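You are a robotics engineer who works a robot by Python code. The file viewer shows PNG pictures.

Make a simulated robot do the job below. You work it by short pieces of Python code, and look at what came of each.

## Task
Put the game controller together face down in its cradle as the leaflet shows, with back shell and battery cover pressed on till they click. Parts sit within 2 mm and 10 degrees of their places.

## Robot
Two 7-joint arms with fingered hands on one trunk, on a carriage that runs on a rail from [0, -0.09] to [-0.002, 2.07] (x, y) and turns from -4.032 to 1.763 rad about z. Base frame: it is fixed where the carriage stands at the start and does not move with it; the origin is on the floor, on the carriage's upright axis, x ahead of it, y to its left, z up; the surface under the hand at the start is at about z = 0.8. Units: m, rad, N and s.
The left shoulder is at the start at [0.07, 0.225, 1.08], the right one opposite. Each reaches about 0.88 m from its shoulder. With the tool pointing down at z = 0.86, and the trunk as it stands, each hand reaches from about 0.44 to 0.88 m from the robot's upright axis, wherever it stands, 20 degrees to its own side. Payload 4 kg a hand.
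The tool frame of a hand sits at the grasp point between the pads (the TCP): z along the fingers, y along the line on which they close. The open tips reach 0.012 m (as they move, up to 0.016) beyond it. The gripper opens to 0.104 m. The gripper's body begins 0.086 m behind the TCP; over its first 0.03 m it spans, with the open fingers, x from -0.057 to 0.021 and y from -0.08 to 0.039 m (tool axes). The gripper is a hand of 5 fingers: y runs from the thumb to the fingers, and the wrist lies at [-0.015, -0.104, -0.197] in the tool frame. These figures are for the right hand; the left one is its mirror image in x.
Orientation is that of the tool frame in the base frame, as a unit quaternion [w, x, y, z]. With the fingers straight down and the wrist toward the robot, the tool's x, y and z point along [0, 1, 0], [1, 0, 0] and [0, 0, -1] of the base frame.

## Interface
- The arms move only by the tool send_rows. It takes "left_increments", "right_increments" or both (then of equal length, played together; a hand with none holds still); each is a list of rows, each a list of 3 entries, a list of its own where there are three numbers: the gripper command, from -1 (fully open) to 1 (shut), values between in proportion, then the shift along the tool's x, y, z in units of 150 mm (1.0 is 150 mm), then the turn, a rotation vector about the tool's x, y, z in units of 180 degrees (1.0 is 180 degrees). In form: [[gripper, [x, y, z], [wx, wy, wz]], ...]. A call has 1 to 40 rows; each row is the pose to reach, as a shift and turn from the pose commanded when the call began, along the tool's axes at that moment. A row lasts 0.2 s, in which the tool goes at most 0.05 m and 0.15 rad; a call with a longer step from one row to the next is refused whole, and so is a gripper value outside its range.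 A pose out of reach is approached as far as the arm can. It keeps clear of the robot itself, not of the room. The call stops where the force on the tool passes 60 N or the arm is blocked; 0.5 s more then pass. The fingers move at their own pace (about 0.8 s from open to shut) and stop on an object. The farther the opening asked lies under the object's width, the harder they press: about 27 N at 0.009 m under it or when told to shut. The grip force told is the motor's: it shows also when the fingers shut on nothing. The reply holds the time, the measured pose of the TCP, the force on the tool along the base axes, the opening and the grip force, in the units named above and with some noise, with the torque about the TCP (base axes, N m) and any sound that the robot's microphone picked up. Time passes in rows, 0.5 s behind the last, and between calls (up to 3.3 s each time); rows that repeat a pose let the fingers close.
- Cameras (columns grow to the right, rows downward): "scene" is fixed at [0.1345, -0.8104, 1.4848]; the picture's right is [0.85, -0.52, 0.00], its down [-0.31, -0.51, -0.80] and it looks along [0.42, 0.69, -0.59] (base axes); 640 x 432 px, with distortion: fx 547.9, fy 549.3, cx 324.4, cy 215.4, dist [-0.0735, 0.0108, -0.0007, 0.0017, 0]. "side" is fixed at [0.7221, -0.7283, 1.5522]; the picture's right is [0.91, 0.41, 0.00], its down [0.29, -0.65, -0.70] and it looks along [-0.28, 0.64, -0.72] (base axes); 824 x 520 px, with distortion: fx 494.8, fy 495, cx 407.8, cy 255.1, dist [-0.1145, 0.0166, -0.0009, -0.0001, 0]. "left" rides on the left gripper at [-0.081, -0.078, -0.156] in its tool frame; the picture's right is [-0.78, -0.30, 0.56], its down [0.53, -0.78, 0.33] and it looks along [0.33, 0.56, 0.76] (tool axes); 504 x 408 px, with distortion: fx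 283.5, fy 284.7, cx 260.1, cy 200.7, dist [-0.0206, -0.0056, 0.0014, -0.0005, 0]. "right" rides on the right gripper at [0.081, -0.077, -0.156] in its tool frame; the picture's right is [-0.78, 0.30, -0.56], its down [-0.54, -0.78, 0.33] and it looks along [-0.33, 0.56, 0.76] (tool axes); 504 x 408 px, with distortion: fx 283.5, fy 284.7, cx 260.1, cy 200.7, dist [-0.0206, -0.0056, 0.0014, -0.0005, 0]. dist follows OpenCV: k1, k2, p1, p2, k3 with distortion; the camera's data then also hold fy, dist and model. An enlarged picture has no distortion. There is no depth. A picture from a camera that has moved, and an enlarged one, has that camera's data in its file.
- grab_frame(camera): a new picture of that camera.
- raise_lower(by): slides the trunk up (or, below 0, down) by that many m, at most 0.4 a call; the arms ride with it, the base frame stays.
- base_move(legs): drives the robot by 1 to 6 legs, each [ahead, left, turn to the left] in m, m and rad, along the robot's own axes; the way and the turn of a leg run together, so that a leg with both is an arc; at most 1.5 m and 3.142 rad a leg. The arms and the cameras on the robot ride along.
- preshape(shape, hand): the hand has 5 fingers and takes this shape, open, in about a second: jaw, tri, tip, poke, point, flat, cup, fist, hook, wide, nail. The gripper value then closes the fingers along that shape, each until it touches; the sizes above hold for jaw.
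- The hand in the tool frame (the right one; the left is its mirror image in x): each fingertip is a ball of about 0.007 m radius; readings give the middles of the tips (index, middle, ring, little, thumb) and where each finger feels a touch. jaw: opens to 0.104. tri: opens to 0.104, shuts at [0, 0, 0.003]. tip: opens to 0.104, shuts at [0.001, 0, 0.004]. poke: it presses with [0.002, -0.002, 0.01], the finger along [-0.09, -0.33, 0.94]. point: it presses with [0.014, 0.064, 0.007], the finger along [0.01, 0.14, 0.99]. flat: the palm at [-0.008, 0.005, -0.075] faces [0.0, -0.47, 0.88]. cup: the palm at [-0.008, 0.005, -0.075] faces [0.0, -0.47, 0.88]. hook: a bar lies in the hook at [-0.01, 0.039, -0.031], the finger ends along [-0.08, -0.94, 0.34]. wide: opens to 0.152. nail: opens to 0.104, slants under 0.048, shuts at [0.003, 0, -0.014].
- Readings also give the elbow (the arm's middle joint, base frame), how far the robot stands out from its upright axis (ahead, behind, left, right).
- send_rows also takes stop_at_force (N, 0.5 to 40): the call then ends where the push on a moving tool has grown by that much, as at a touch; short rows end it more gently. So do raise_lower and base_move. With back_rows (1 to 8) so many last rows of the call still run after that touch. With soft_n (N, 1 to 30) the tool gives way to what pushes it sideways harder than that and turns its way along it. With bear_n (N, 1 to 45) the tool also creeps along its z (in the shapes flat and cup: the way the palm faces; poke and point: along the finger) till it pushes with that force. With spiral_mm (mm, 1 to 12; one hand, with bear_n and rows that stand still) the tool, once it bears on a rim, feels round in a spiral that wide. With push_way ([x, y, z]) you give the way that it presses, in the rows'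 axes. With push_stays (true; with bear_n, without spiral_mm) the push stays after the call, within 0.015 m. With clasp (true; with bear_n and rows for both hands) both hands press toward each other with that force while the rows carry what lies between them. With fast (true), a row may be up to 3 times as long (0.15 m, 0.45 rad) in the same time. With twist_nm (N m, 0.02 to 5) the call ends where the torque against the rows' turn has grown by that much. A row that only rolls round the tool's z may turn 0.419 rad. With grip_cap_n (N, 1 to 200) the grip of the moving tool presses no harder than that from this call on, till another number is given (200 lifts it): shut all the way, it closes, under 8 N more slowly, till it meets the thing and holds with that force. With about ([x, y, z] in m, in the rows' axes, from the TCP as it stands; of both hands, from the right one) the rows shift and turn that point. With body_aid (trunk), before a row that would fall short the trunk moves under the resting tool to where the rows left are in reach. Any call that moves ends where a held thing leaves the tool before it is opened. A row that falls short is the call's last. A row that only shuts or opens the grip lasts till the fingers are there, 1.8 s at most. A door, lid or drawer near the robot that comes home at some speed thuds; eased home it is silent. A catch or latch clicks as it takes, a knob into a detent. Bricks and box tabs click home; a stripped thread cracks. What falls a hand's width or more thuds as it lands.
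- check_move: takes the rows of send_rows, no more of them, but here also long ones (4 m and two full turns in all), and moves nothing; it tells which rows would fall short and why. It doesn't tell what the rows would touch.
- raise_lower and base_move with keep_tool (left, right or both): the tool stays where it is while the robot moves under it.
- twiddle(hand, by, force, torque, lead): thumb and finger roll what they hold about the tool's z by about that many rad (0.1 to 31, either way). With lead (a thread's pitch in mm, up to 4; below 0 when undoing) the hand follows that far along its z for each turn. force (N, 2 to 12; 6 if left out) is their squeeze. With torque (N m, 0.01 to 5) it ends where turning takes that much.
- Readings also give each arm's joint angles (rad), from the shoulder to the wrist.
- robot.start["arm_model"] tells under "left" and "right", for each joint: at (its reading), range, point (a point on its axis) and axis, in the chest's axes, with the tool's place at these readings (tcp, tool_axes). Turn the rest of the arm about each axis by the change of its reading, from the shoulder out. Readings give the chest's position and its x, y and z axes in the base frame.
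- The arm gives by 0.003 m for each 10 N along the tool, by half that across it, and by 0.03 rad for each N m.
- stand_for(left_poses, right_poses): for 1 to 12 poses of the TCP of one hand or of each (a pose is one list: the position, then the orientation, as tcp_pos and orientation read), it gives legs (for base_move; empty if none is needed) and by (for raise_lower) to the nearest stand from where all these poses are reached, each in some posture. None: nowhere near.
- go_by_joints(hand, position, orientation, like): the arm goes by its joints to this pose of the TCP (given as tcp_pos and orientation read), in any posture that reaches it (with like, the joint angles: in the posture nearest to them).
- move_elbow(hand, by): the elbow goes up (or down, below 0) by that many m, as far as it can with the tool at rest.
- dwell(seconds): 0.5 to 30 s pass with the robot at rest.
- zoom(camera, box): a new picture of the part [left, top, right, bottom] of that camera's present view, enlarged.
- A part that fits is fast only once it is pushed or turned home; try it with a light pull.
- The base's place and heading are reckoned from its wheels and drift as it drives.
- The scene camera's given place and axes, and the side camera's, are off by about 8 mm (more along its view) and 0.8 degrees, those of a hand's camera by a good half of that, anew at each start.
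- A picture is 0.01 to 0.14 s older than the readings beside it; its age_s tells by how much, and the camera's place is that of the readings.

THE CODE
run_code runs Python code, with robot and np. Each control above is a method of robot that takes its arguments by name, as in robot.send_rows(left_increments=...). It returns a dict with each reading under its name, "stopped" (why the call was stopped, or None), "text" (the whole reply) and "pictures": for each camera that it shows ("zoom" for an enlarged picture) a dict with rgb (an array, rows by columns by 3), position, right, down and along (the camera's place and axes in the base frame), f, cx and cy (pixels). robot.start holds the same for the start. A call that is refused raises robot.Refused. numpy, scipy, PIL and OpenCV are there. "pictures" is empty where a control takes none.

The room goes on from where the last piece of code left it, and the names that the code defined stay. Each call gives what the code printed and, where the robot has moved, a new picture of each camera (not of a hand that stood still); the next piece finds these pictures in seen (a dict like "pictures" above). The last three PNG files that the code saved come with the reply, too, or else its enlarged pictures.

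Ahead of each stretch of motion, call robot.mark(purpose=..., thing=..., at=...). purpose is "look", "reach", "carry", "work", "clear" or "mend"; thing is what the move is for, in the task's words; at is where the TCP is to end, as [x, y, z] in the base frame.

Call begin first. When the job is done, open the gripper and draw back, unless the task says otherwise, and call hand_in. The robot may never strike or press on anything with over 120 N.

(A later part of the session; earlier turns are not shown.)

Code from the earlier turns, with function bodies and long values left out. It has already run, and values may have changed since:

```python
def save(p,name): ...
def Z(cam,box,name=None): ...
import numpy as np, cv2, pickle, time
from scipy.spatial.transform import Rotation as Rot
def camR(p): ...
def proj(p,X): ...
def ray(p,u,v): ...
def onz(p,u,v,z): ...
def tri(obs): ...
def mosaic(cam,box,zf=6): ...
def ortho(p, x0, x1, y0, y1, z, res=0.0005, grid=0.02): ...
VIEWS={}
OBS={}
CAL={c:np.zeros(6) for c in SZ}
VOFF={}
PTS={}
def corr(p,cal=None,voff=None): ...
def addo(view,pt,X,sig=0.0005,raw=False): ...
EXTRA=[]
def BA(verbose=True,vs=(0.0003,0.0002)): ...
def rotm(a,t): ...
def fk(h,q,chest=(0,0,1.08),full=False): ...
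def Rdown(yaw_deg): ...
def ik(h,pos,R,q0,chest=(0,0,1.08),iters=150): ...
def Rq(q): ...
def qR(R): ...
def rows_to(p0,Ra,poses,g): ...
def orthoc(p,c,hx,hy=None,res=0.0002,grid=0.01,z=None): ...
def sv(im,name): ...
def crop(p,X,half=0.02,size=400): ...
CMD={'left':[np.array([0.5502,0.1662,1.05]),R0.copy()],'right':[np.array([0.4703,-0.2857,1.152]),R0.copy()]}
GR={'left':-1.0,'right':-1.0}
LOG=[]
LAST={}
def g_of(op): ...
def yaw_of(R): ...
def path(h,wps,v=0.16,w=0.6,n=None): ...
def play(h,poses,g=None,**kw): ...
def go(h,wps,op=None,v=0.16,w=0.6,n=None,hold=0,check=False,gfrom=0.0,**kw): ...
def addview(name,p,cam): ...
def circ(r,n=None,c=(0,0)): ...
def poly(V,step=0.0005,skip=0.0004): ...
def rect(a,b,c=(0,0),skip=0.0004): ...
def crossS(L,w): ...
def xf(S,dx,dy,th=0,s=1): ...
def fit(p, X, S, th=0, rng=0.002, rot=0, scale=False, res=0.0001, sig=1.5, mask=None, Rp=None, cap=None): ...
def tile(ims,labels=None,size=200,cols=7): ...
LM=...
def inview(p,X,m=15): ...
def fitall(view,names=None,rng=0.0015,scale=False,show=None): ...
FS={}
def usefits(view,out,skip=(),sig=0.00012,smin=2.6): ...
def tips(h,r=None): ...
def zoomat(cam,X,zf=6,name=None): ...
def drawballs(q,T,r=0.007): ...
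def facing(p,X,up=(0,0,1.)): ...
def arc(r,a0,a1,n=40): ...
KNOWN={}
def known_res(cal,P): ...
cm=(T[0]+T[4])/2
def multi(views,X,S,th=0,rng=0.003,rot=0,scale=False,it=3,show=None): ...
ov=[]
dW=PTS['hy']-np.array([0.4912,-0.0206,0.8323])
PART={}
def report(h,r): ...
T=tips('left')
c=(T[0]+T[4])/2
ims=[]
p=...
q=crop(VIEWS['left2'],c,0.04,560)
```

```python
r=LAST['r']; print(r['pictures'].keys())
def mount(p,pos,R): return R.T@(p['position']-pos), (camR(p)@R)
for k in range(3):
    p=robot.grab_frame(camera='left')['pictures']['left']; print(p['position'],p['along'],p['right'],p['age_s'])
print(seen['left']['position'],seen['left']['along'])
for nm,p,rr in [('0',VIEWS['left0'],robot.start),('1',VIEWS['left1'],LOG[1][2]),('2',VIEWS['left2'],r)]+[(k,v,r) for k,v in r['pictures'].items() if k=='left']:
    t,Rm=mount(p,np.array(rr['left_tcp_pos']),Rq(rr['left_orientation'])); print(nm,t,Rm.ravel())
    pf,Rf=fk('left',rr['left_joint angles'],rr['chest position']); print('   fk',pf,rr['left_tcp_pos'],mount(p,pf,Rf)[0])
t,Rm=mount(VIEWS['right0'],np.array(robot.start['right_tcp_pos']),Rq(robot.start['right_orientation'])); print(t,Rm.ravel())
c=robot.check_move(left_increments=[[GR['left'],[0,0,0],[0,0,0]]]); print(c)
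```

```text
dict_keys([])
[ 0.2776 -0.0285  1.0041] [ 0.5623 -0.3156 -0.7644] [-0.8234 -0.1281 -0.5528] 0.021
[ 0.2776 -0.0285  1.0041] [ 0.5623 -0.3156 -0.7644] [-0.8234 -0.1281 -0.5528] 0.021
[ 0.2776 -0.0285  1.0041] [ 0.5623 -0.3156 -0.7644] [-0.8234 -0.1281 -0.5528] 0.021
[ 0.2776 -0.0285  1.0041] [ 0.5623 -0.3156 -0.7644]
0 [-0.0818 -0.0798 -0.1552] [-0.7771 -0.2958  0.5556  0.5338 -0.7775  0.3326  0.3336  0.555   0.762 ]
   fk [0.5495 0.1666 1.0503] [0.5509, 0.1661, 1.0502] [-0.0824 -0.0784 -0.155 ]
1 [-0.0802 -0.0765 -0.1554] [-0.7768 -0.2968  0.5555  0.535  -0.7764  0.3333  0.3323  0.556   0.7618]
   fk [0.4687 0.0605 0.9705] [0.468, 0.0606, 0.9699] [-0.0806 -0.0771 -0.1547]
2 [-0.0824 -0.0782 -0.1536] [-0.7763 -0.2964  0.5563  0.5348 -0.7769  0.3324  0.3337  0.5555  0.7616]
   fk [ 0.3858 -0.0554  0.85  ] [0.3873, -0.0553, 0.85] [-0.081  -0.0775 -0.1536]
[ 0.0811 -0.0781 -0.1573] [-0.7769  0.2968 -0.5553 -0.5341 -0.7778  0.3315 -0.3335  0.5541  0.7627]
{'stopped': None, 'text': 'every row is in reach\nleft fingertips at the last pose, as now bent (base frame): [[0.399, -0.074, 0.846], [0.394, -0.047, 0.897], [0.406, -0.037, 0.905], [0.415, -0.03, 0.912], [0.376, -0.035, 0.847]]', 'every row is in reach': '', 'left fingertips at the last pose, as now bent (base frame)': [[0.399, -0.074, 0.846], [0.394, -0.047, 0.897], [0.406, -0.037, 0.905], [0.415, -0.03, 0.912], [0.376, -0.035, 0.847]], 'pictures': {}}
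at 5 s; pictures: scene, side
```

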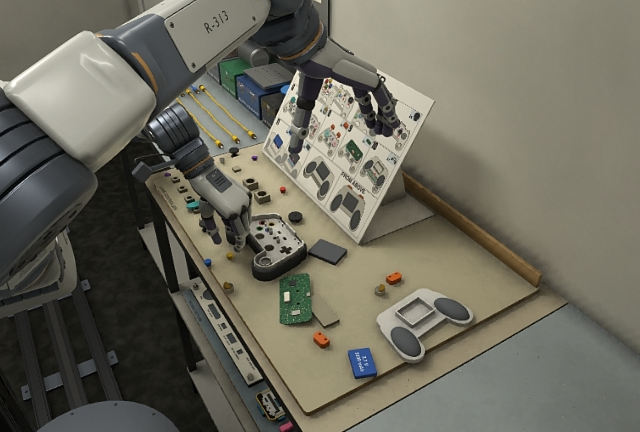

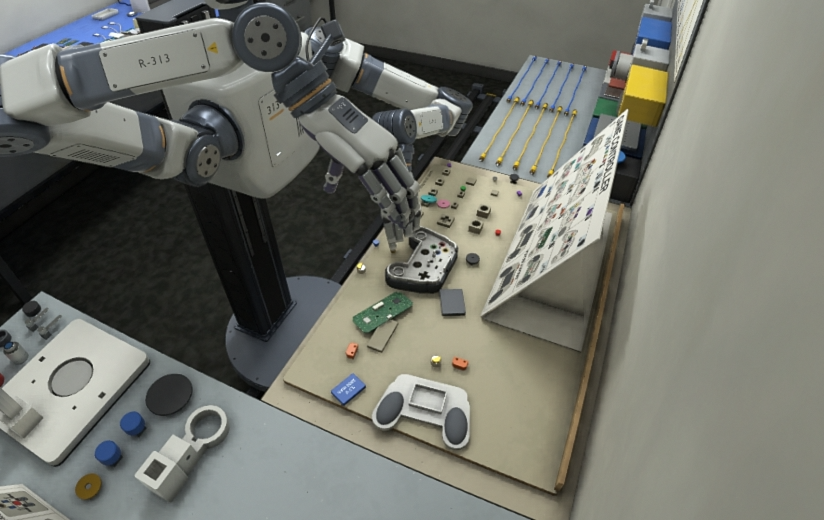

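```python
MR={'left':np.array([[-0.7769,-0.2964,0.5555],[0.5344,-0.7774,0.3322],[0.3334,0.5550,0.7622]])}
U,_,Vt=np.linalg.svd(MR['left']); MR['left']=U@Vt
MR['right']=np.diag([-1,1,1.])@MR['left']@np.diag([-1,1,1.])
MT={'left':np.array([-0.081,-0.0776,-0.1558]),'right':np.array([0.081,-0.0776,-0.1558])}
def tie(p,r):
    h=p['cam']; Rt=camR(p).T@MR[h]
    if 'rawpos' not in p: p['rawpos']=p['position'].copy()
    a=p['rawpos']-Rt@MT[h]; b=np.array(r[h+'_tcp_pos']); c=fk(h,r[h+'_joint angles'],(0,0,r['chest position'][2]))[0]
    p['tcp']=0.15*a+0.7*b+0.15*c; p['Rt']=Rt; p['position']=p['tcp']+Rt@MT[h]; p['tips']=np.array(r[h+'_fingertips']); return p
tie(VIEWS['left0'],robot.start); tie(VIEWS['right0'],robot.start); tie(VIEWS['left1'],LOG[1][2]); tie(VIEWS['left2'],LAST['r'])
def toolpose(p,voff=None):
    voff=VOFF.get(p.get('name'),np.zeros(6)) if voff is None else voff
    return p['tcp']+voff[3:],Rot.from_rotvec(voff[:3]).as_matrix()@p['Rt']
def corr(p,cal=None,voff=None):
    if p.get('corrected'): return p
    c=CAL[p['cam']] if cal is None else cal
    q=dict(p)
    if 'tcp' in p:
        t,Rt=toolpose(p,voff); R=MR[p['cam']]@Rt.T; pos=t+Rt@MT[p['cam']]
    else: R=camR(p); pos=p['position']
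    q['position']=pos+R.T@c[3:]; q['right'],q['down'],q['along']=Rot.from_rotvec(c[:3]).as_matrix()@R; q['corrected']=True
    return q
VOFF.clear()
# re-measure with tie; tip constraint from view 2
for v in ['scene1','side1','left1']: OBS.pop((v,'tip1'),None)
KNOWN.clear()
LM['pcbh1']=(LM['pcbh1'][0],circ(0.0026)); LM['pcbh2']=(LM['pcbh2'][0],circ(0.0026))
LM['yel']=(PART['yel'],circ(0.0063)); LM['blue']=(PART['blue'],circ(0.0063)); LM['red']=(PART['red'],circ(0.0063)); LM['green']=(PART['green'],circ(0.0063))
for v,ns in [('scene0',['yel','blue','red','green']),('side0',['yel','blue','red','green']),('left0',['red','green']),('left1',['yel','red'])]:
    usefits(v,fitall(v,ns,rng=0.002),sig=0.00025)
o=fitall('left2',['o1a','o1b','o2a','o2b','yel','blue','m1','m2'],rng=0.003,show='a.png'); 
for n in o: addo('left2',n,o[n]['X'],0.00025)
ft=VIEWS['left2']['tips']; tm=(ft[0]+ft[4])/2; tm[0]=0
cm=VIEWS['left2']['tcp']+VIEWS['left2']['Rt']@tm
T=tips('left'); c0=(T[0]+T[4])/2
for v,(du,dv) in {'scene2':(-2,3),'side2':(-1,-3)}.items():
    Rp=facing(VIEWS[v],c0); addo(v,'tip2',c0-dv/7e3*Rp[:,0]-du/7e3*Rp[:,1],0.0005)
KNOWN['tip2']=(cm,0.0006)
D=BA(vs=(0.0008,0.0004))
for n in ['hy','hb','yel','blue','red','green','pink','tip2']: print(n,PTS[n])
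print(cm)
q=crop(VIEWS['left2'],c0,0.04,560); t,Rt=toolpose(VIEWS['left2']); sv(drawballs(q,t+ft@Rt.T),'b.png')
zf=PTS['hy'][2]
a=orthoc(VIEWS['left1'],[0.47,-0.062,zf+0.012],0.07,0.1,0.00016); sv(a,'c.png')
```

```text
scene rot mrad [ 0.3 -1.9  2.2] t mm [-3.21 -1.24  4.33] sd [2.  2.1 2.1 2.2 2.1 2.7]
side rot mrad [-8.1  1.6  3.8] t mm [ 0.28 -4.38  0.22] sd [2.1 2.1 2.4 2.4 2.2 2.7]
left rot mrad [-0.9  3.1 -1.4] t mm [-1.83 -0.74  4.82] sd [2.3 1.8 1.7 0.8 1.  0.9]
right rot mrad [ 5.2 -4.5  7.2] t mm [ 3.42  3.93 10.  ] sd [3.  3.1 2.6 1.8 1.7 1.3]
scene0 29 rms 0.26 bad [] 
side0 30 rms 0.23 bad [] 
left1 21 rms 0.22 bad [] [-0.35 -0.43  0.55  0.53 -0.23  0.22]
left0 7 rms 0.16 bad [] [ 0.17  0.18 -0.35 -0.26  0.16 -0.1 ]
right0 5 rms 0.16 bad [] [-0.17  0.09  0.07 -0.01 -0.12 -0.04]
left2 8 rms 0.32 bad [] [ 0.28  0.19 -0.21 -0.3   0.14 -0.12]
scene2 1 rms 0.46 bad [] 
side2 1 rms 0.49 bad [] 
pt sd mm [0.64 0.77 0.92]
hy [ 0.4932 -0.0214  0.8291]
hb [ 0.4802 -0.0344  0.8292]
yel [ 0.388  -0.0553  0.8224]
blue [ 0.346  -0.0514  0.8225]
red [0.5761 0.0888 0.822 ]
green [0.4511 0.205  0.8265]
pink [0.428  0.1387 0.8137]
tip2 [ 0.3867 -0.0547  0.8461]
[ 0.3865 -0.0547  0.846 ]
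at 5 s; pictures: a.png, b.png, c.png
```

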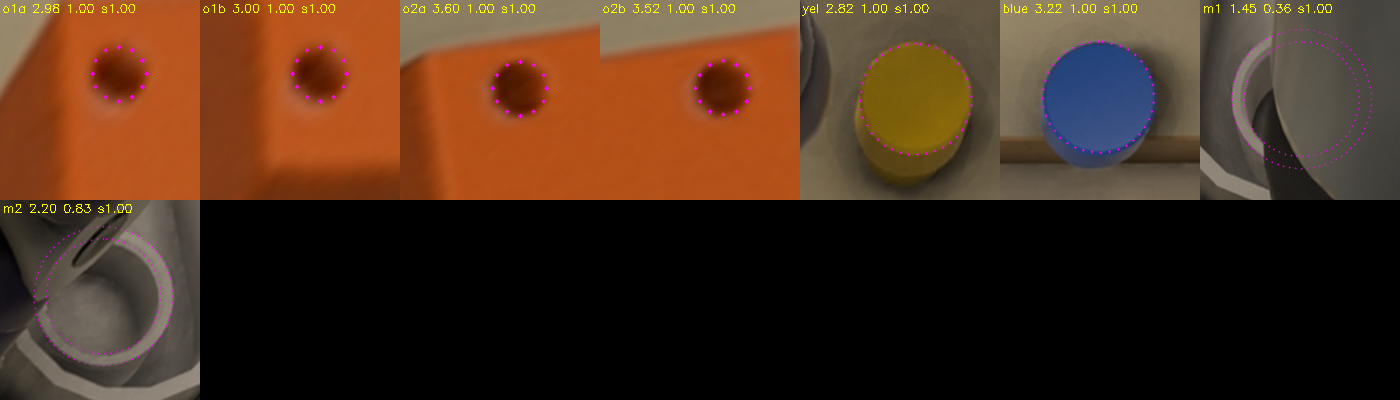

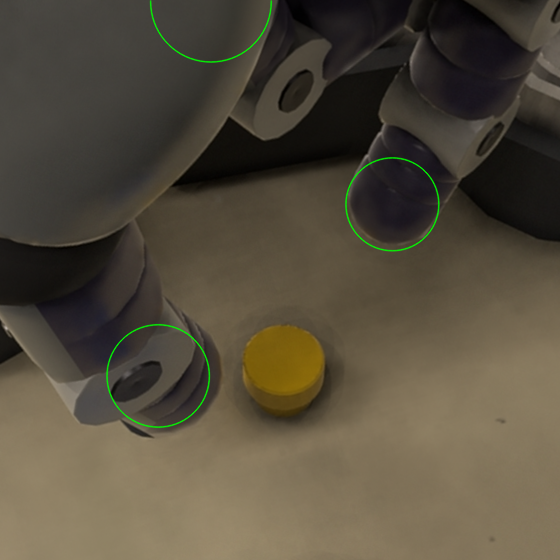

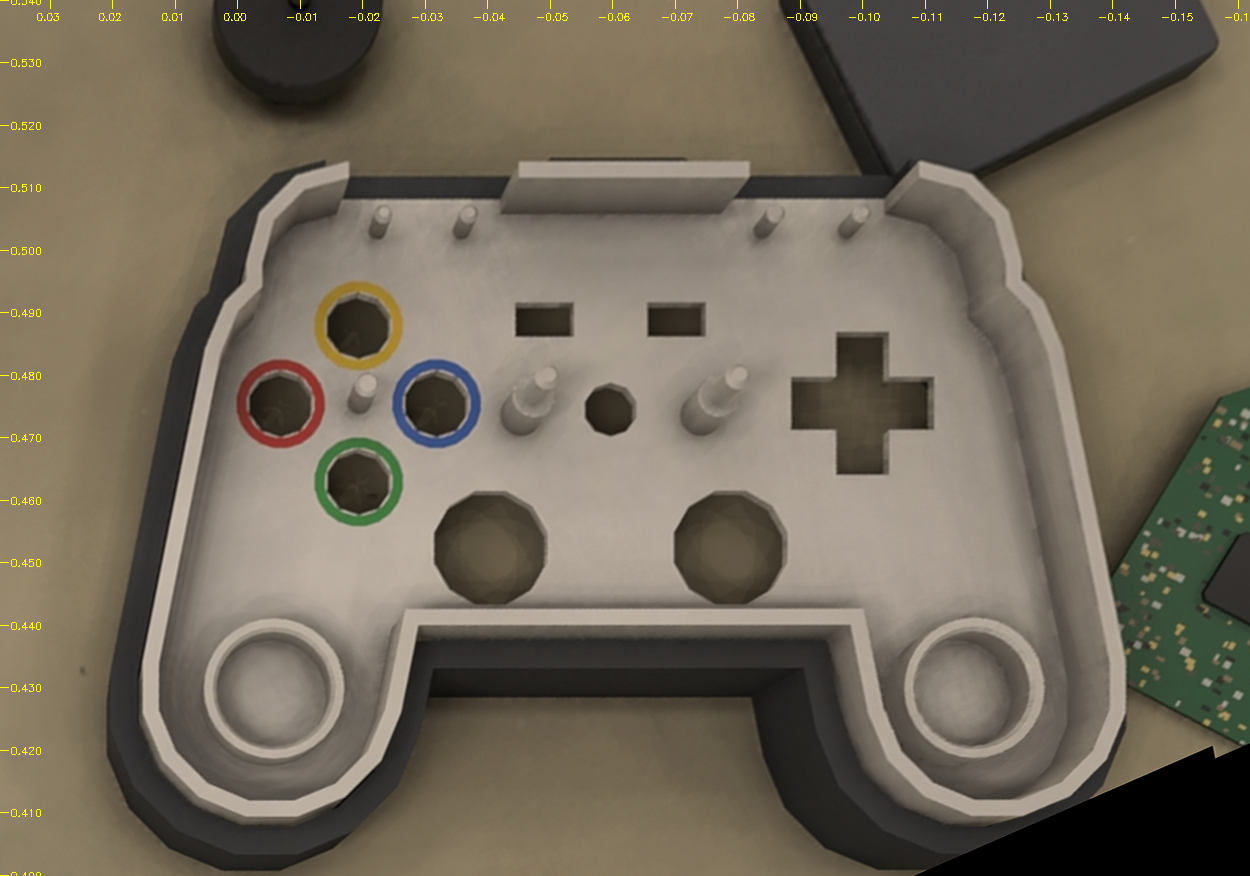

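```python
PTS.pop('green'); LM['green']=(np.array([0.4528,0.2057,0.8222]),circ(0.0063))
for v in ['scene0','side0','left0']: usefits(v,fitall(v,['green'],rng=0.001),sig=0.00025)
BA(False,vs=(0.0008,0.0004)); print(PTS['green'])
zf=PTS['hy'][2]; vs3=['scene0','side0','left1']; ov=[]
SH={}
SH['wall']=multi(vs3,[0.513,-0.0633,zf+0.012],rect(0.0024,0.037),rng=0.002,show=ov)[0]
SH['post']=multi(vs3,[0.4802,-0.0214,zf+0.008],circ(0.0015),rng=0.001,show=ov)[0]
SH['pp1']=multi(vs3,[0.4782,-0.0483,zf+0.0175],circ(0.0016),rng=0.001,show=ov)[0]
SH['pp2']=multi(vs3,[0.4782,-0.0782,zf+0.0175],circ(0.0016),rng=0.001,show=ov)[0]
for i,y in enumerate([-0.0243,-0.0383,-0.0881,-0.102]): SH['pin%d'%i]=multi(vs3,[0.5085,y,zf+0.007],circ(0.0012),rng=0.001,show=ov)[0]
sv(tile(ov,cols=6),'a.png')
```

```text
[0.4529 0.206  0.8218]
X [ 0.513  -0.0634  0.8412] err mm [0. 0. 0.] th [np.float64(0.0), np.float64(0.0), np.float64(0.0)] s [1, 1, 1] score [np.float64(3.9), np.float64(3.7), np.float64(3.8)]
X [ 0.4801 -0.0213  0.8378] err mm [0.05 0.17 0.14] th [np.float64(0.0), np.float64(0.0), np.float64(0.0)] s [1, 1, 1] score [np.float64(3.8), np.float64(4.0), np.float64(2.3)]
X [ 0.4782 -0.0479  0.8448] err mm [0.4  0.53 0.35] th [np.float64(0.0), np.float64(0.0), np.float64(0.0)] s [1, 1, 1] score [np.float64(2.2), np.float64(2.0), np.float64(2.0)]
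X [ 0.4785 -0.0783  0.8445] err mm [0.39 0.49 0.31] th [np.float64(0.0), np.float64(0.0), np.float64(0.0)] s [1, 1, 1] score [np.float64(2.2), np.float64(2.2), np.float64(2.1)]
X [ 0.509  -0.0243  0.835 ] err mm [0.64 0.51 0.4 ] th [np.float64(0.0), np.float64(0.0), np.float64(0.0)] s [1, 1, 1] score [np.float64(3.5), np.float64(2.3), np.float64(2.3)]
X [ 0.5091 -0.0389  0.8344] err mm [0.95 0.96 0.51] th [np.float64(0.0), np.float64(0.0), np.float64(0.0)] s [1, 1, 1] score [np.float64(3.3), np.float64(3.6), np.float64(2.3)]
X [ 0.5091 -0.0883  0.835 ] err mm [0.47 0.37 0.33] th [np.float64(0.0), np.float64(0.0), np.float64(0.0)] s [1, 1, 1] score [np.float64(3.1), np.float64(2.4), np.float64(2.3)]
X [ 0.5091 -0.1029  0.8347] err mm [0.73 0.68 0.42] th [np.float64(0.0), np.float64(0.0), np.float64(0.0)] s [1, 1, 1] score [np.float64(3.2), np.float64(3.2), np.float64(2.2)]
at 5 s; pictures: a.png
```

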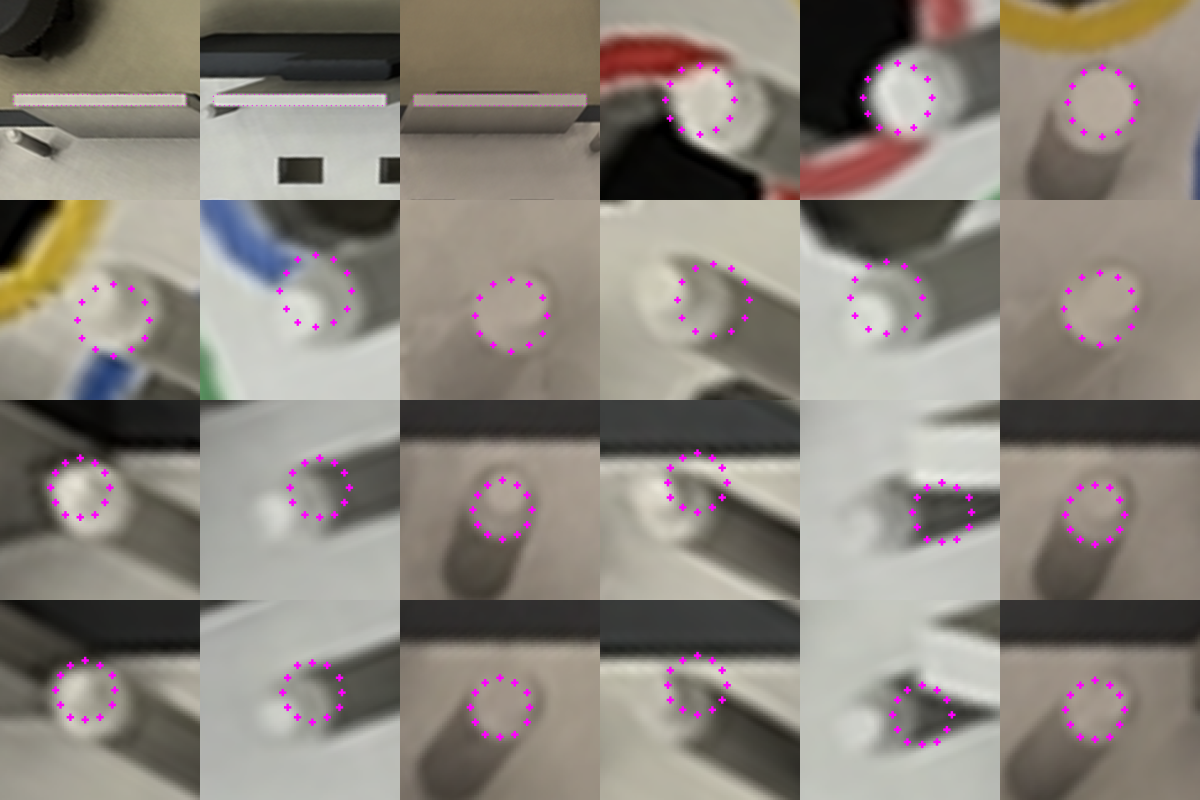

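```python
def shellframe():
    return np.array([np.mean([PTS[n][0] for n in['hy','hg','hr','hb','cross']]),np.mean([PTS[n][1] for n in['s1','s2','hh','sl1','sl2']]),np.mean([PTS[n][2] for n in['hy','hg','hr','hb','cross','s1','s2']])])
S0=shellframe(); print(S0,[(n,((PTS[n]-S0)*1e3).round(2)) for n in ['hy','hg','hr','hb','cross','s1','s2','hh','sl1','sl2','m1','m2']])
wpx=[(348,176),(302,190),(272,220),(262,255),(262,288),(236,318),(224,350),(160,680),(160,722),(180,768),(222,797),(270,802),(325,793),(366,757),(385,700),(405,610),(630,610)]
W=np.array([[0.54-r*0.00016,0.038-c*0.00016] for c,r in wpx])-S0[:2]
def cylpts(c,r,h,z0=0):
    o=[]
    for z in np.arange(z0,h+1e-6,0.001).tolist()+[h]:
        for a in np.arange(0,6.28,0.3): o.append([c[0]+r*np.cos(a),c[1]+r*np.sin(a),z])
    for rr in np.arange(0,r,0.001):
        for a in np.arange(0,6.28,0.3): o.append([c[0]+rr*np.cos(a),c[1]+rr*np.sin(a),h])
    return np.array(o)
def wallpts(Wp,h=0.012):
    o=[]
    for a,b in zip(Wp,Wp[1:]):
        for t in np.linspace(0,1,int(np.linalg.norm(b-a)/0.0007)+2):
            for z in np.arange(0,h+1e-6,0.001): o.append([*(a+(b-a)*t),z])
    return np.array(o)
OB={'wallL':wallpts(W),'wallR':wallpts(W*[1,-1]),'wallC':wallpts(np.array([[0.0316,0.0185],[0.0316,-0.0185]])),'post':cylpts((0,0.042),0.0018,0.0087)}
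for s in(1,-1):
    OB['pp%d'%s]=np.vstack([cylpts((-0.002,0.015*s),0.003,0.0095),cylpts((-0.002,0.015*s),0.0018,0.017)])
    for y in(25,39): OB['pin%d'%(s*y)]=cylpts((0.0286,0.001*y*s),0.0014,0.007)
    OB['ring%d'%s]=cylpts((-0.0488,0.0566*s),0.0115,0.0067)
def clear(c,yaw,half,obs=None):
    # c: midpoint of the ball centres in shell frame
    d=np.array([np.cos(np.radians(yaw)),np.sin(np.radians(yaw)),0]); z=np.array([0,0,1.]); best=(9,'')
    for sg,chain,rad,nm in[(1,[(0,0),(0.0095,0.012),(0.0175,0.034)],[0.0068,0.0068,0.007],'idx'),(-1,[(0,0),(0.013,0.020),(0.018,0.046)],[0.0072,0.008,0.009],'thb')]:
        P=[];Rr=[]
        for k in range(2):
            for t in np.linspace(0,1,12):
                o,u=np.array(chain[k])*(1-t)+np.array(chain[k+1])*t; P.append(c+sg*d*(half+o)+u*z); Rr.append(rad[k]*(1-t)+rad[k+1]*t)
        P=np.array(P);Rr=np.array(Rr)
        for n,O in (obs or OB).items():
            m=(np.linalg.norm(O[:,None]-P[None],axis=2)-Rr).min()
            if m<best[0]: best=(m,nm+'-'+n)
    return round(best[0]*1e3,1),best[1]
BT=dict(yel=(0.013,0.042),red=(0,0.055),blue=(0,0.029),green=(-0.013,0.042))
def scan(xy,hgt,half,obs,yaws):
    for yw in yaws: print('  ',yw,clear(np.array([*xy,hgt]),yw,half,obs),clear(np.array([*xy,hgt]),yw,half+0.0015,obs))
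print('yel'); scan(BT['yel'],0.0085,0.0135,OB,range(-80,-30,10))
o=dict(OB,yel=cylpts(BT['yel'],0.0065,0.0048)); print('red after yel'); scan(BT['red'],0.0105,0.0133,o,range(-40,11,10))
print('red first'); scan(BT['red'],0.0085,0.0135,OB,range(-50,1,10))
o=dict(OB,red=cylpts(BT['red'],0.0065,0.0048)); print('yel after red'); scan(BT['yel'],0.0105,0.0133,o,range(-90,-40,10))
```

```text
[ 0.4802 -0.0634  0.8292] [('hy', array([13.01, 42.01, -0.07])), ('hg', array([-13.03,  42.  ,  -0.01])), ('hr', array([-0.04, 55.02, -0.01])), ('hb', array([ 0.01, 29.01, -0.01])), ('cross', array([  0.05, -42.02,   0.07])), ('s1', array([-24.02,  19.99,  -0.  ])), ('s2', array([-24.  , -20.01,   0.03])), ('hh', array([-1.02,  0.02, -0.01])), ('sl1', array([14.02, 11.02, -0.04])), ('sl2', array([ 14.04, -11.02,   0.02])), ('m1', array([-49.12,  56.99,   6.81])), ('m2', array([-49.02, -56.89,   6.82]))]
yel
   -80 (np.float64(-3.9), 'thb-wallL') (np.float64(-4.6), 'thb-wallL')
   -70 (np.float64(-1.7), 'thb-wallL') (np.float64(-2.3), 'thb-wallL')
   -60 (np.float64(0.7), 'thb-wallL') (np.float64(-0.1), 'thb-wallL')
   -50 (np.float64(0.6), 'idx-pin25') (np.float64(-0.6), 'idx-pin25')
   -40 (np.float64(-0.3), 'idx-pin39') (np.float64(-0.2), 'idx-pin25')
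red after yel
   -40 (np.float64(-3.3), 'thb-wallL') (np.float64(-3.9), 'thb-wallL')
   -30 (np.float64(-1.1), 'idx-yel') (np.float64(-1.5), 'thb-wallL')
   -20 (np.float64(-0.7), 'idx-yel') (np.float64(-0.9), 'idx-yel')
   -10 (np.float64(0.0), 'idx-wallL') (np.float64(0.2), 'idx-yel')
   0 (np.float64(-2.3), 'idx-wallL') (np.float64(-2.3), 'idx-wallL')
   10 (np.float64(-4.8), 'idx-wallL') (np.float64(-5.1), 'idx-wallL')
red first
   -50 (np.float64(-6.2), 'thb-wallL') (np.float64(-7.1), 'thb-wallL')
   -40 (np.float64(-4.0), 'thb-wallL') (np.float64(-4.7), 'thb-wallL')
   -30 (np.float64(-1.5), 'thb-wallL') (np.float64(-2.0), 'thb-wallL')
   -20 (np.float64(1.2), 'thb-wallL') (np.float64(1.0), 'thb-wallL')
   -10 (np.float64(0.0), 'idx-wallL') (np.float64(0.3), 'idx-wallL')
   0 (np.float64(-2.3), 'idx-wallL') (np.float64(-2.3), 'idx-wallL')
yel after red
   -90 (np.float64(-4.4), 'thb-wallL') (np.float64(-5.6), 'thb-wallL')
   -80 (np.float64(-3.0), 'thb-wallL') (np.float64(-3.8), 'thb-wallL')
   -70 (np.float64(-1.2), 'thb-red') (np.float64(-1.6), 'thb-wallL')
   -60 (np.float64(-1.5), 'thb-red') (np.float64(-1.5), 'thb-red')
   -50 (np.float64(-1.5), 'thb-red') (np.float64(-1.5), 'thb-red')
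at 5 s; pictures: none, as the robot has not moved
```

```python
NV=[3]
def snap(h,X=None,cams=('scene','side'),zf=4,half=0.025,size=520,balls=True,name='a.png',extra=None):
    r=LAST['r']; k=NV[0]; NV[0]+=1
    T=tips(h); X=(T[0]+T[4])/2 if X is None else np.array(X)
    p=zoomat(h,X,zf,h+str(k)); tie(p,r); ps=[p]
    for cam in cams: ps.append(zoomat(cam,X,6,cam+str(k)))
    t,Rt=toolpose(p); T=t+p['tips']@Rt.T
    ims=[]
    for p in ps:
        q=crop(p,X,half,size); q['rgb']=(255*(q['rgb']/255.)**0.75).astype(np.uint8)
        im=drawballs(q,T[[0,4]]) if balls else q['rgb']
        if extra is not None:
            for u,v in proj(q,extra): cv2.circle(im,(int(u*16),int(v*16)),16,(255,0,255),-1,cv2.LINE_AA,4)
        ims.append(im)
    if name: sv(np.hstack(ims),name)
    print('snap',k,'tcp',t); return k
r=go('left',[((0.3886,-0.0553,0.8262),-60)],v=0.05,hold=1)
k=snap('left')
```

```text
t=6.1 left cmd [ 0.3886 -0.0553  0.8262] yaw -60.0 meas-cmd mm [-1.3 -0.5 -0.2] rot mrad [ 0.9  4.4 -3.6] F [-0.1, -0.6, 0.0] open 0.0297 grip 0.2 stopped None 
    tips mm [-0.1 21.9  4.5] [  0.1 -23.5   2.8] q [1.037, 0.421, -1.243, 2.189, 0.874, -1.363, 0.552] chest z 1.0797
snap 3 tcp [ 0.3873 -0.0557  0.8258]
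at 6 s; pictures: scene, left, side, a.png
```

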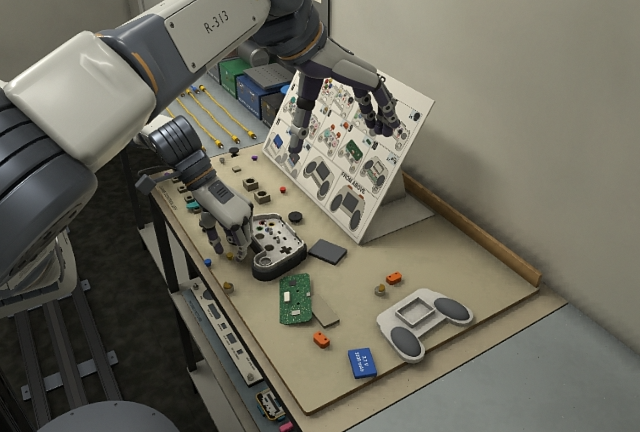

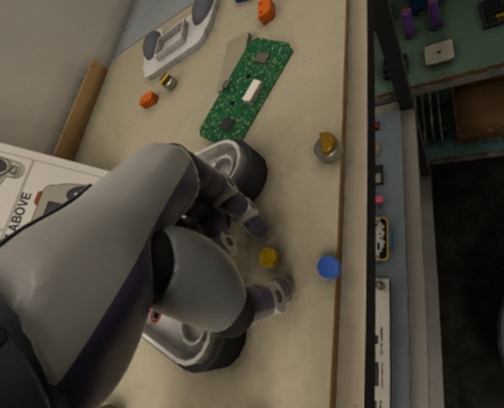

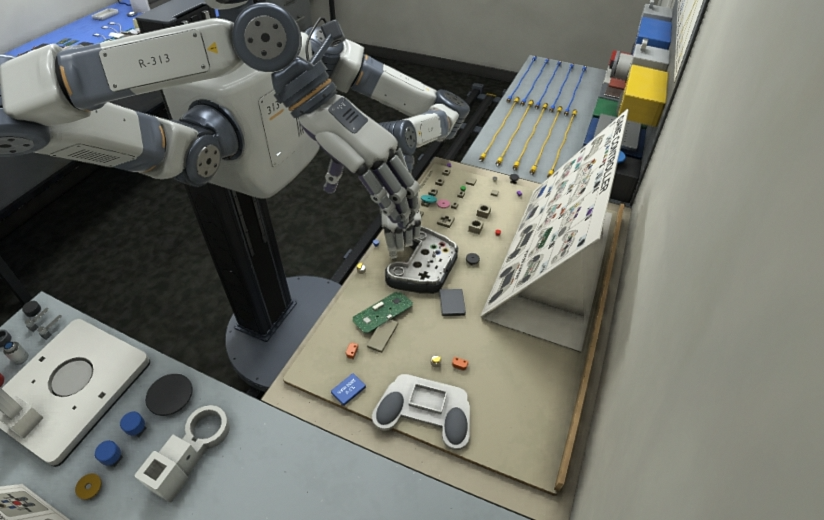

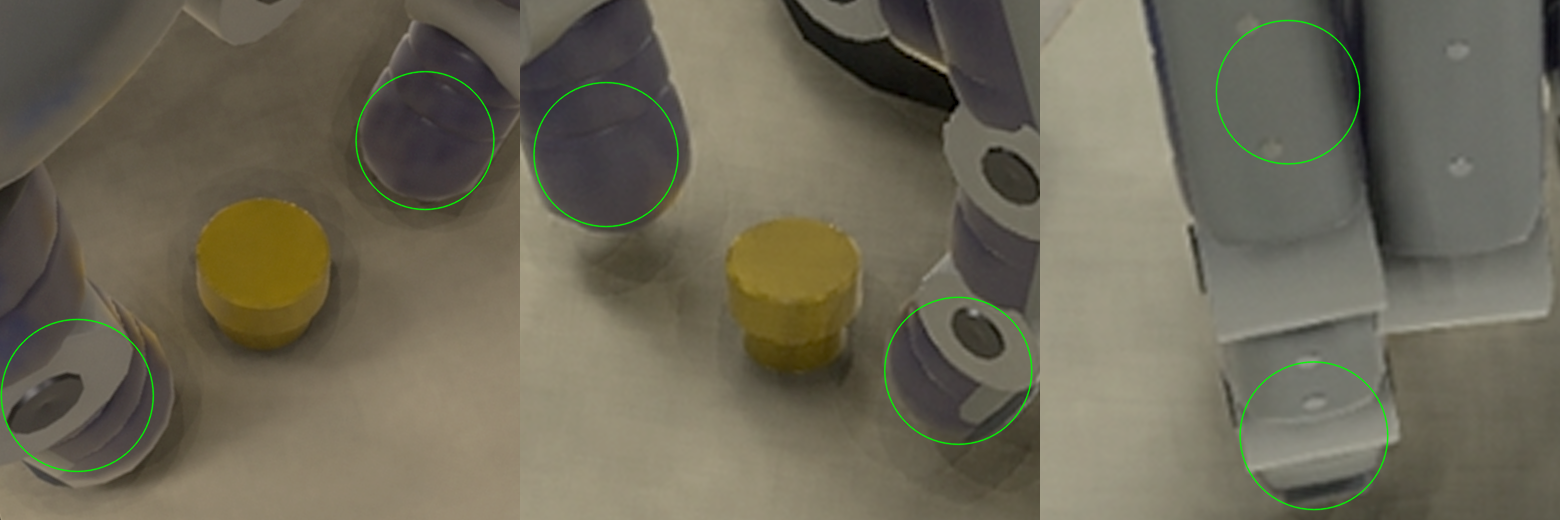

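```python
def shut(h,cap=5,d=(0,0,0),n=2,**kw):
    p,R=CMD[h]; return play(h,[(p+np.array(d),R)]*n,1.0,grip_cap_n=cap,**kw)
r=shut('left',5,(0.0006,0.0003,0))
k=snap('left')
```

```text
t=8.1 left cmd [ 0.3892 -0.055   0.8262] yaw -60.0 meas-cmd mm [ 0.6 -0.6  1.8] rot mrad [ 0.   0.  -3.6] F [1.1, -0.6, 2.4] open 0.008 grip 5.3 stopped None 
    tips mm [-1.3 10.4  3.8] [ 0.  -6.9  2. ] q [1.04, 0.421, -1.239, 2.187, 0.88, -1.363, 0.55] chest z 1.0797
    >> left_touch: [[-0.0011, 0.0081, 0.0079], -, -, -, [-0.001, -0.0019, 0.0063]]
snap 4 tcp [ 0.3893 -0.0557  0.8279]
at 8 s; pictures: scene, left, side, a.png
```

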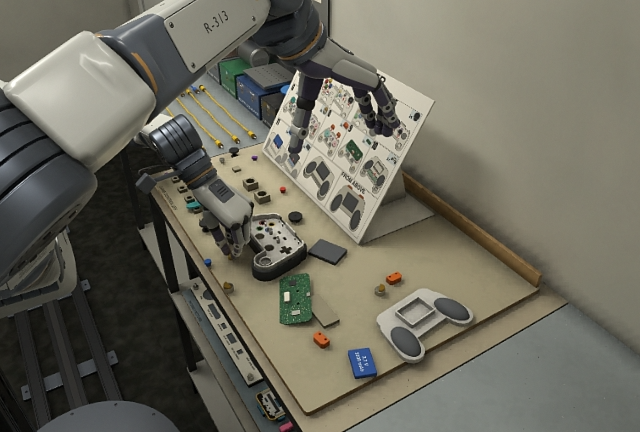

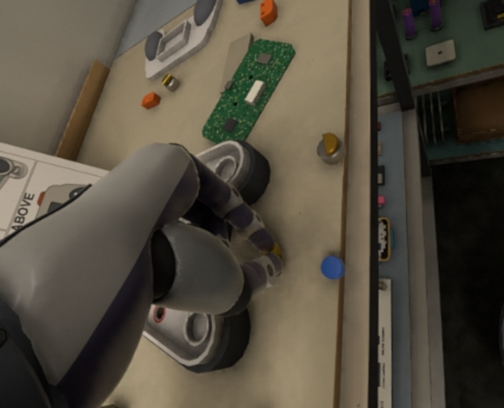

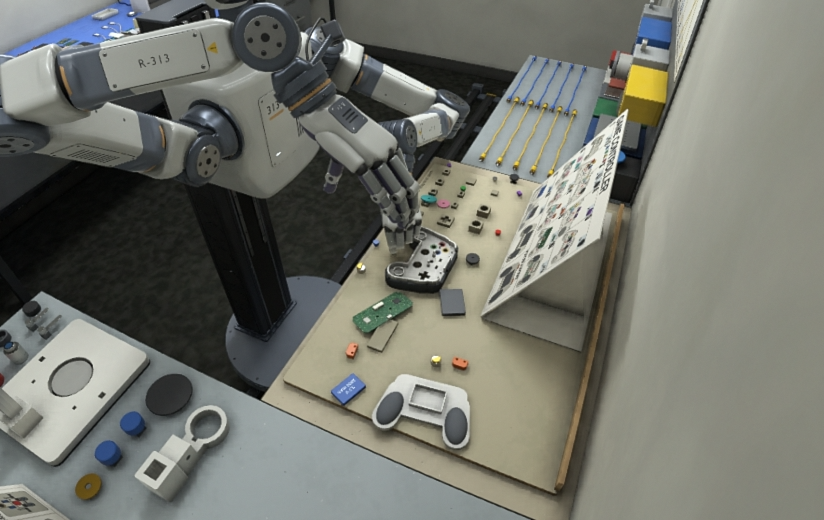

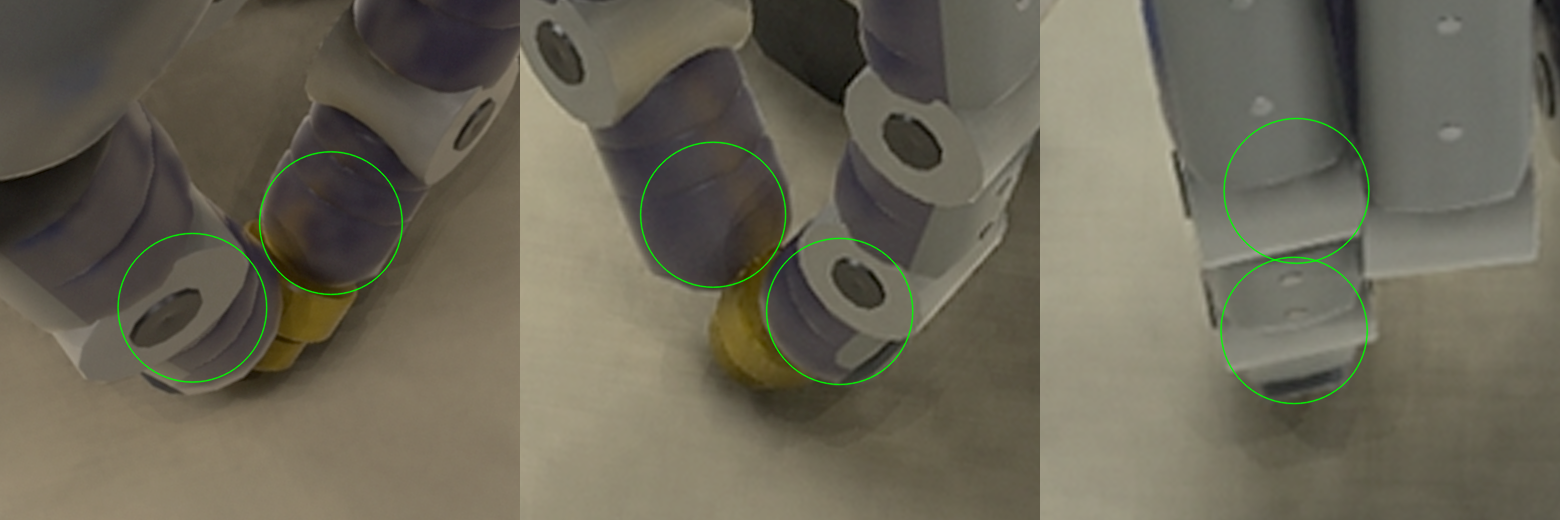

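```python
def rings(c,ax,prof,n=60):
    ax=np.array(ax,float); ax/=np.linalg.norm(ax); u=np.cross(ax,[1,0,0.]); u/=np.linalg.norm(u); w=np.cross(ax,u); a=np.arange(n)*2*np.pi/n
    return np.vstack([np.array(c)+ax*h+r*(np.cos(a)[:,None]*u+np.sin(a)[:,None]*w) for h,r in prof])
BPROF=[(-0.0003,0.0064),(-0.0047,0.0065),(-0.0102,0.0044)]
def show(views,X,E=None,half=0.015,size=500,gamma=0.65):
    ims=[]
    for v in views:
        q=crop(VIEWS[v] if isinstance(v,str) else v,X,half,size); im=(255*(q['rgb']/255.)**gamma).astype(np.uint8)
        if E is not None:
            for u,w in proj(q,E): cv2.circle(im,(int(u*16),int(w*16)),16,(255,0,255),-1,cv2.LINE_AA,4)
        ims.append(im)
    return np.hstack(ims)
# use the blue button and the ring to fix the hand view poses
for v in ['left3']:
    o=fitall(v,['yel'],rng=0.002); print(v,o['yel']['d'])
Xy=PTS['yel']; yt=Rdown(-60)[:,1]
rows=[show(['left3','scene3'],Xy-[0,0,0.003],rings(Xy,[0,0,1],BPROF))]
t=np.radians(38); ax=np.array([0,0,np.cos(t)])+yt*np.sin(t)
top=Xy+yt*0.0055+[0,0,-0.0002]
rows.append(show(['left4','scene4'],Xy-[0,0,0.003],rings(top,ax,BPROF)))
rows.append(show(['left4','scene4'],Xy-[0,0,0.003]))
sv(np.vstack(rows),'a.png')
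```

```text
left3 [-0.0004 -0.0002]
at 8 s; pictures: a.png
```

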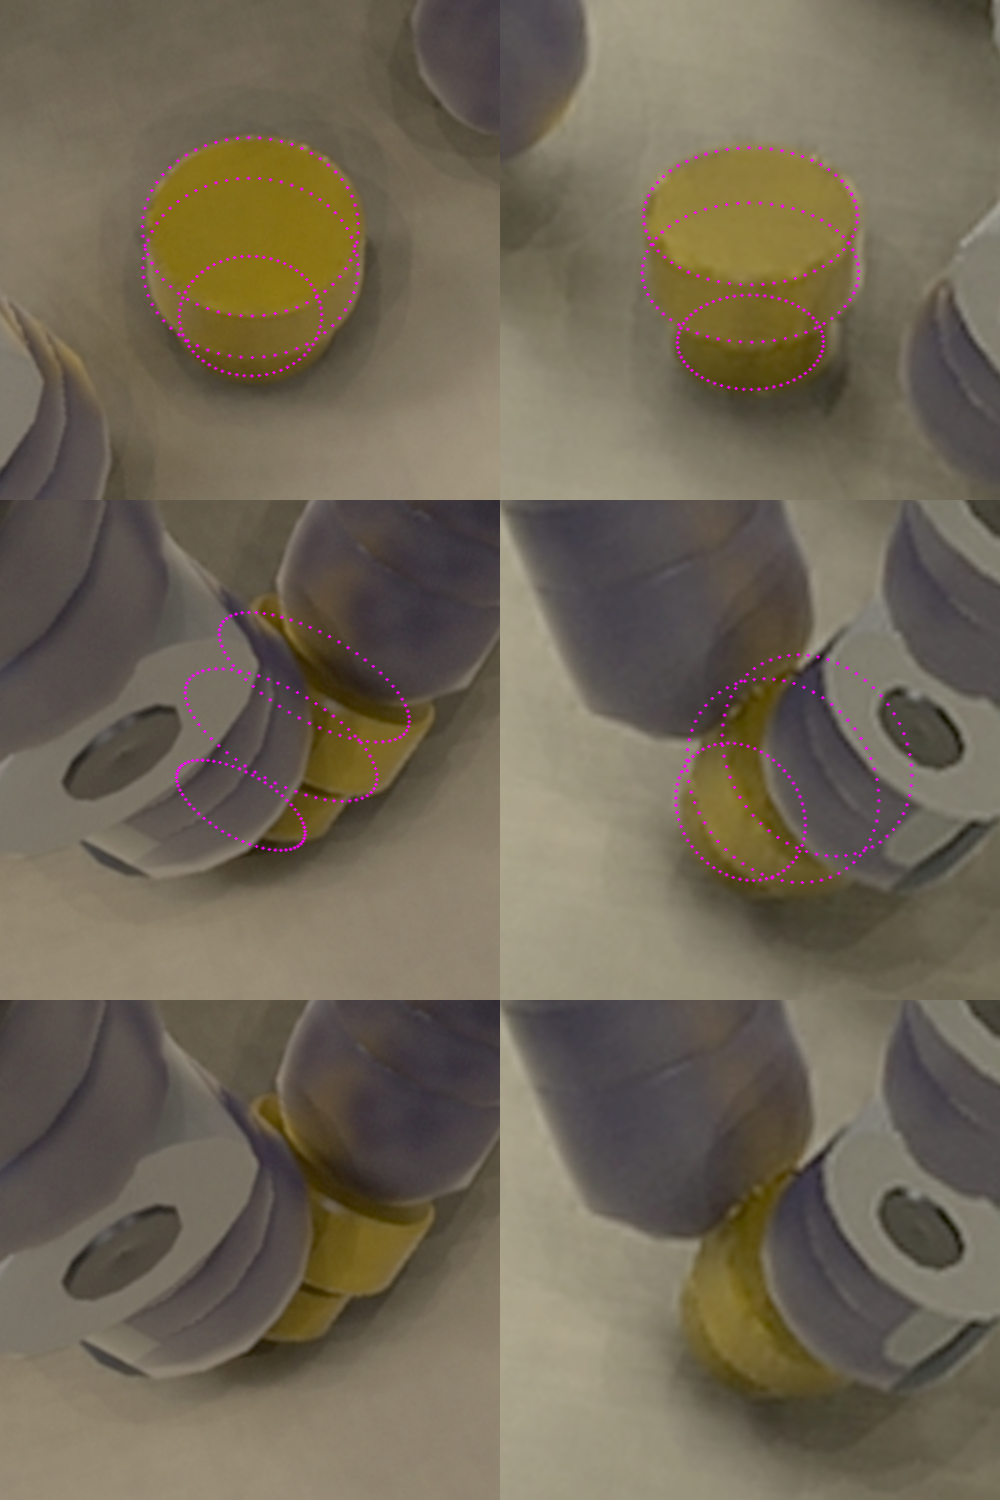

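```python
robot.mark(purpose='mend',thing='yellow button',at=[0.386,-0.05,0.824])
piv=np.array([*(Xy+yt*0.0029)[:2],0.812]); axr=-np.cross([0,0,1.],yt)
p,R=CMD['left']; p=p+[0,0,0.0005]
poses=[]
for a in np.radians([2,5,9,13,17,20,22,22]):
    Q=Rot.from_rotvec(axr*a).as_matrix(); poses.append((piv+Q@(p-piv),Q@R))
print(robot.check_move(left_increments=rows_to(*CMD['left'],poses,1.0))['text'])
r=play('left',poses,1.0,grip_cap_n=3)
k=snap('left',X=Xy-[0,0,0.002],half=0.02,balls=False)
```

```text
every row is in reach
left fingertips at the last pose, as now bent (base frame): [[0.391, -0.06, 0.826], [0.383, -0.026, 0.874], [0.393, -0.012, 0.88], [0.402, -0.005, 0.885], [0.384, -0.045, 0.82]]
t=10.2 left cmd [ 0.3865 -0.0504  0.8247] yaw -60.0 meas-cmd mm [0.9 0.8 2.4] rot mrad [ 3.8 -3.1 -3.6] F [-0.9, 0.0, 4.3] open 0.0058 grip 2.9 stopped None 
    tips mm [-1.2  9.5  4.1] [ 0.  -6.9  2. ] q [0.796, 0.637, -1.211, 2.344, 0.538, -0.951, 0.543] chest z 1.0805
    >> left_touch: [[-0.0007, 0.0073, 0.0086], -, -, -, [-0.0012, -0.0027, 0.0066]]
snap 5 tcp [ 0.387  -0.0499  0.8268]
at 10 s; pictures: scene, left, side, a.png
```

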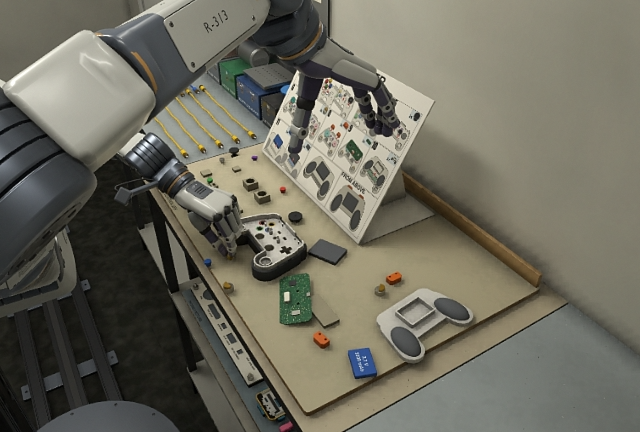

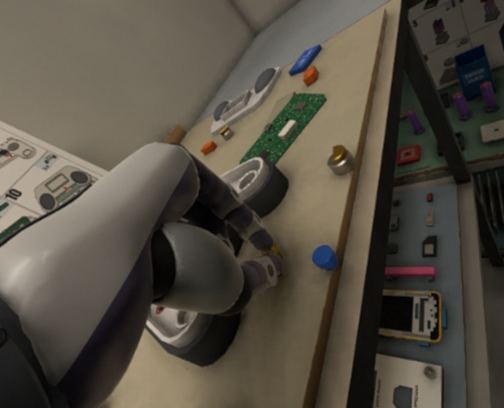

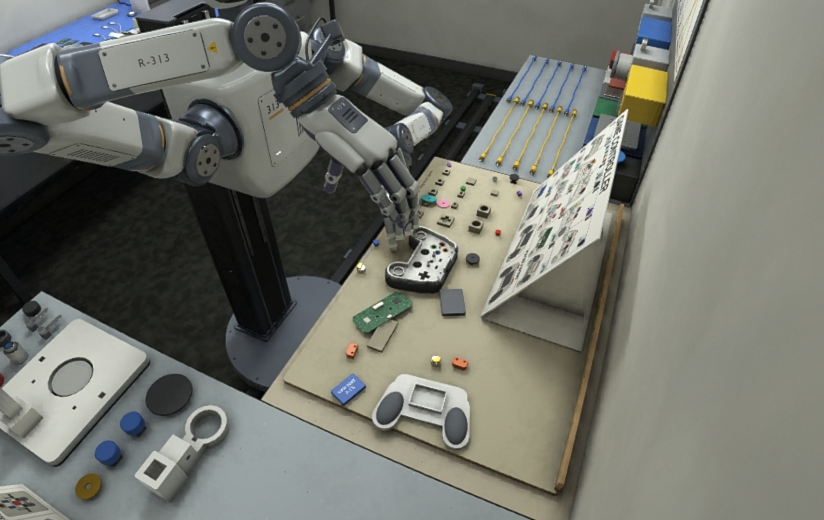

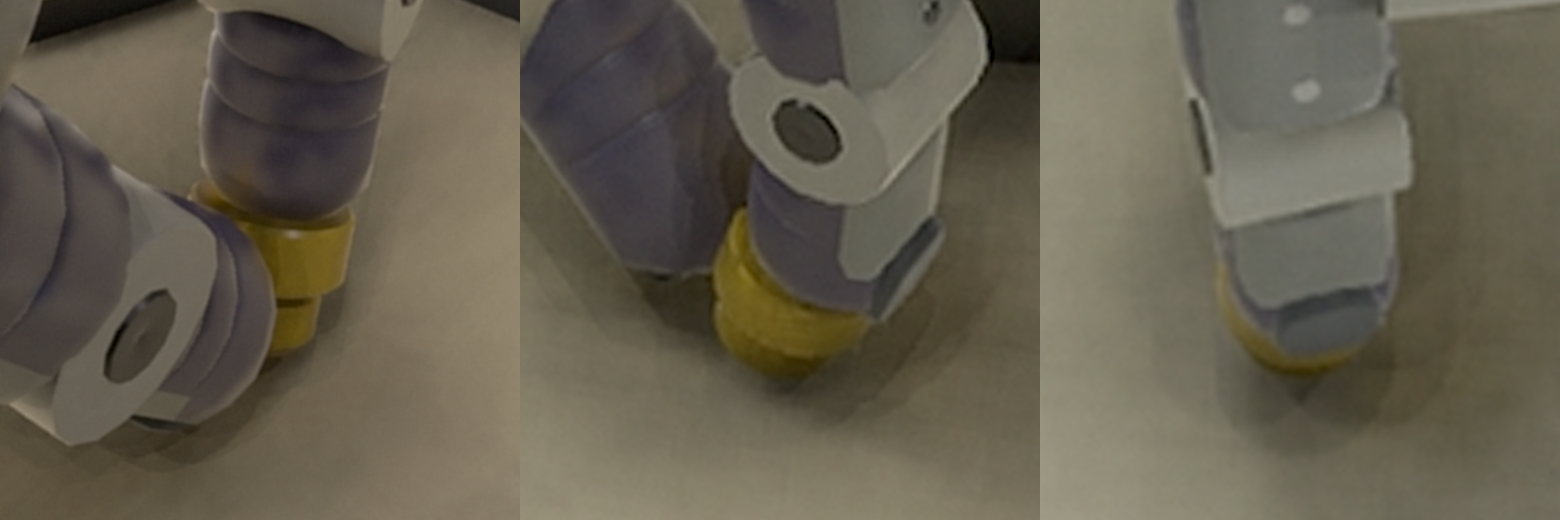

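```python
rows=[]
for td in (15,22,29):
    t=np.radians(td); ax=np.array([0,0,np.cos(t)])+yt*np.sin(t); rad=yt*np.cos(t)-np.array([0,0,np.sin(t)])
    top=piv+yt*0.0003+np.array([-0.0004,-0.0003,0])-0.0044*rad+0.0102*ax
    rows.append(show(['left5','scene5','side5'],Xy-[0,0,0.003],rings(top,ax,BPROF),size=420))
sv(np.vstack(rows),'a.png')
```

```text
at 10 s; pictures: a.png
```

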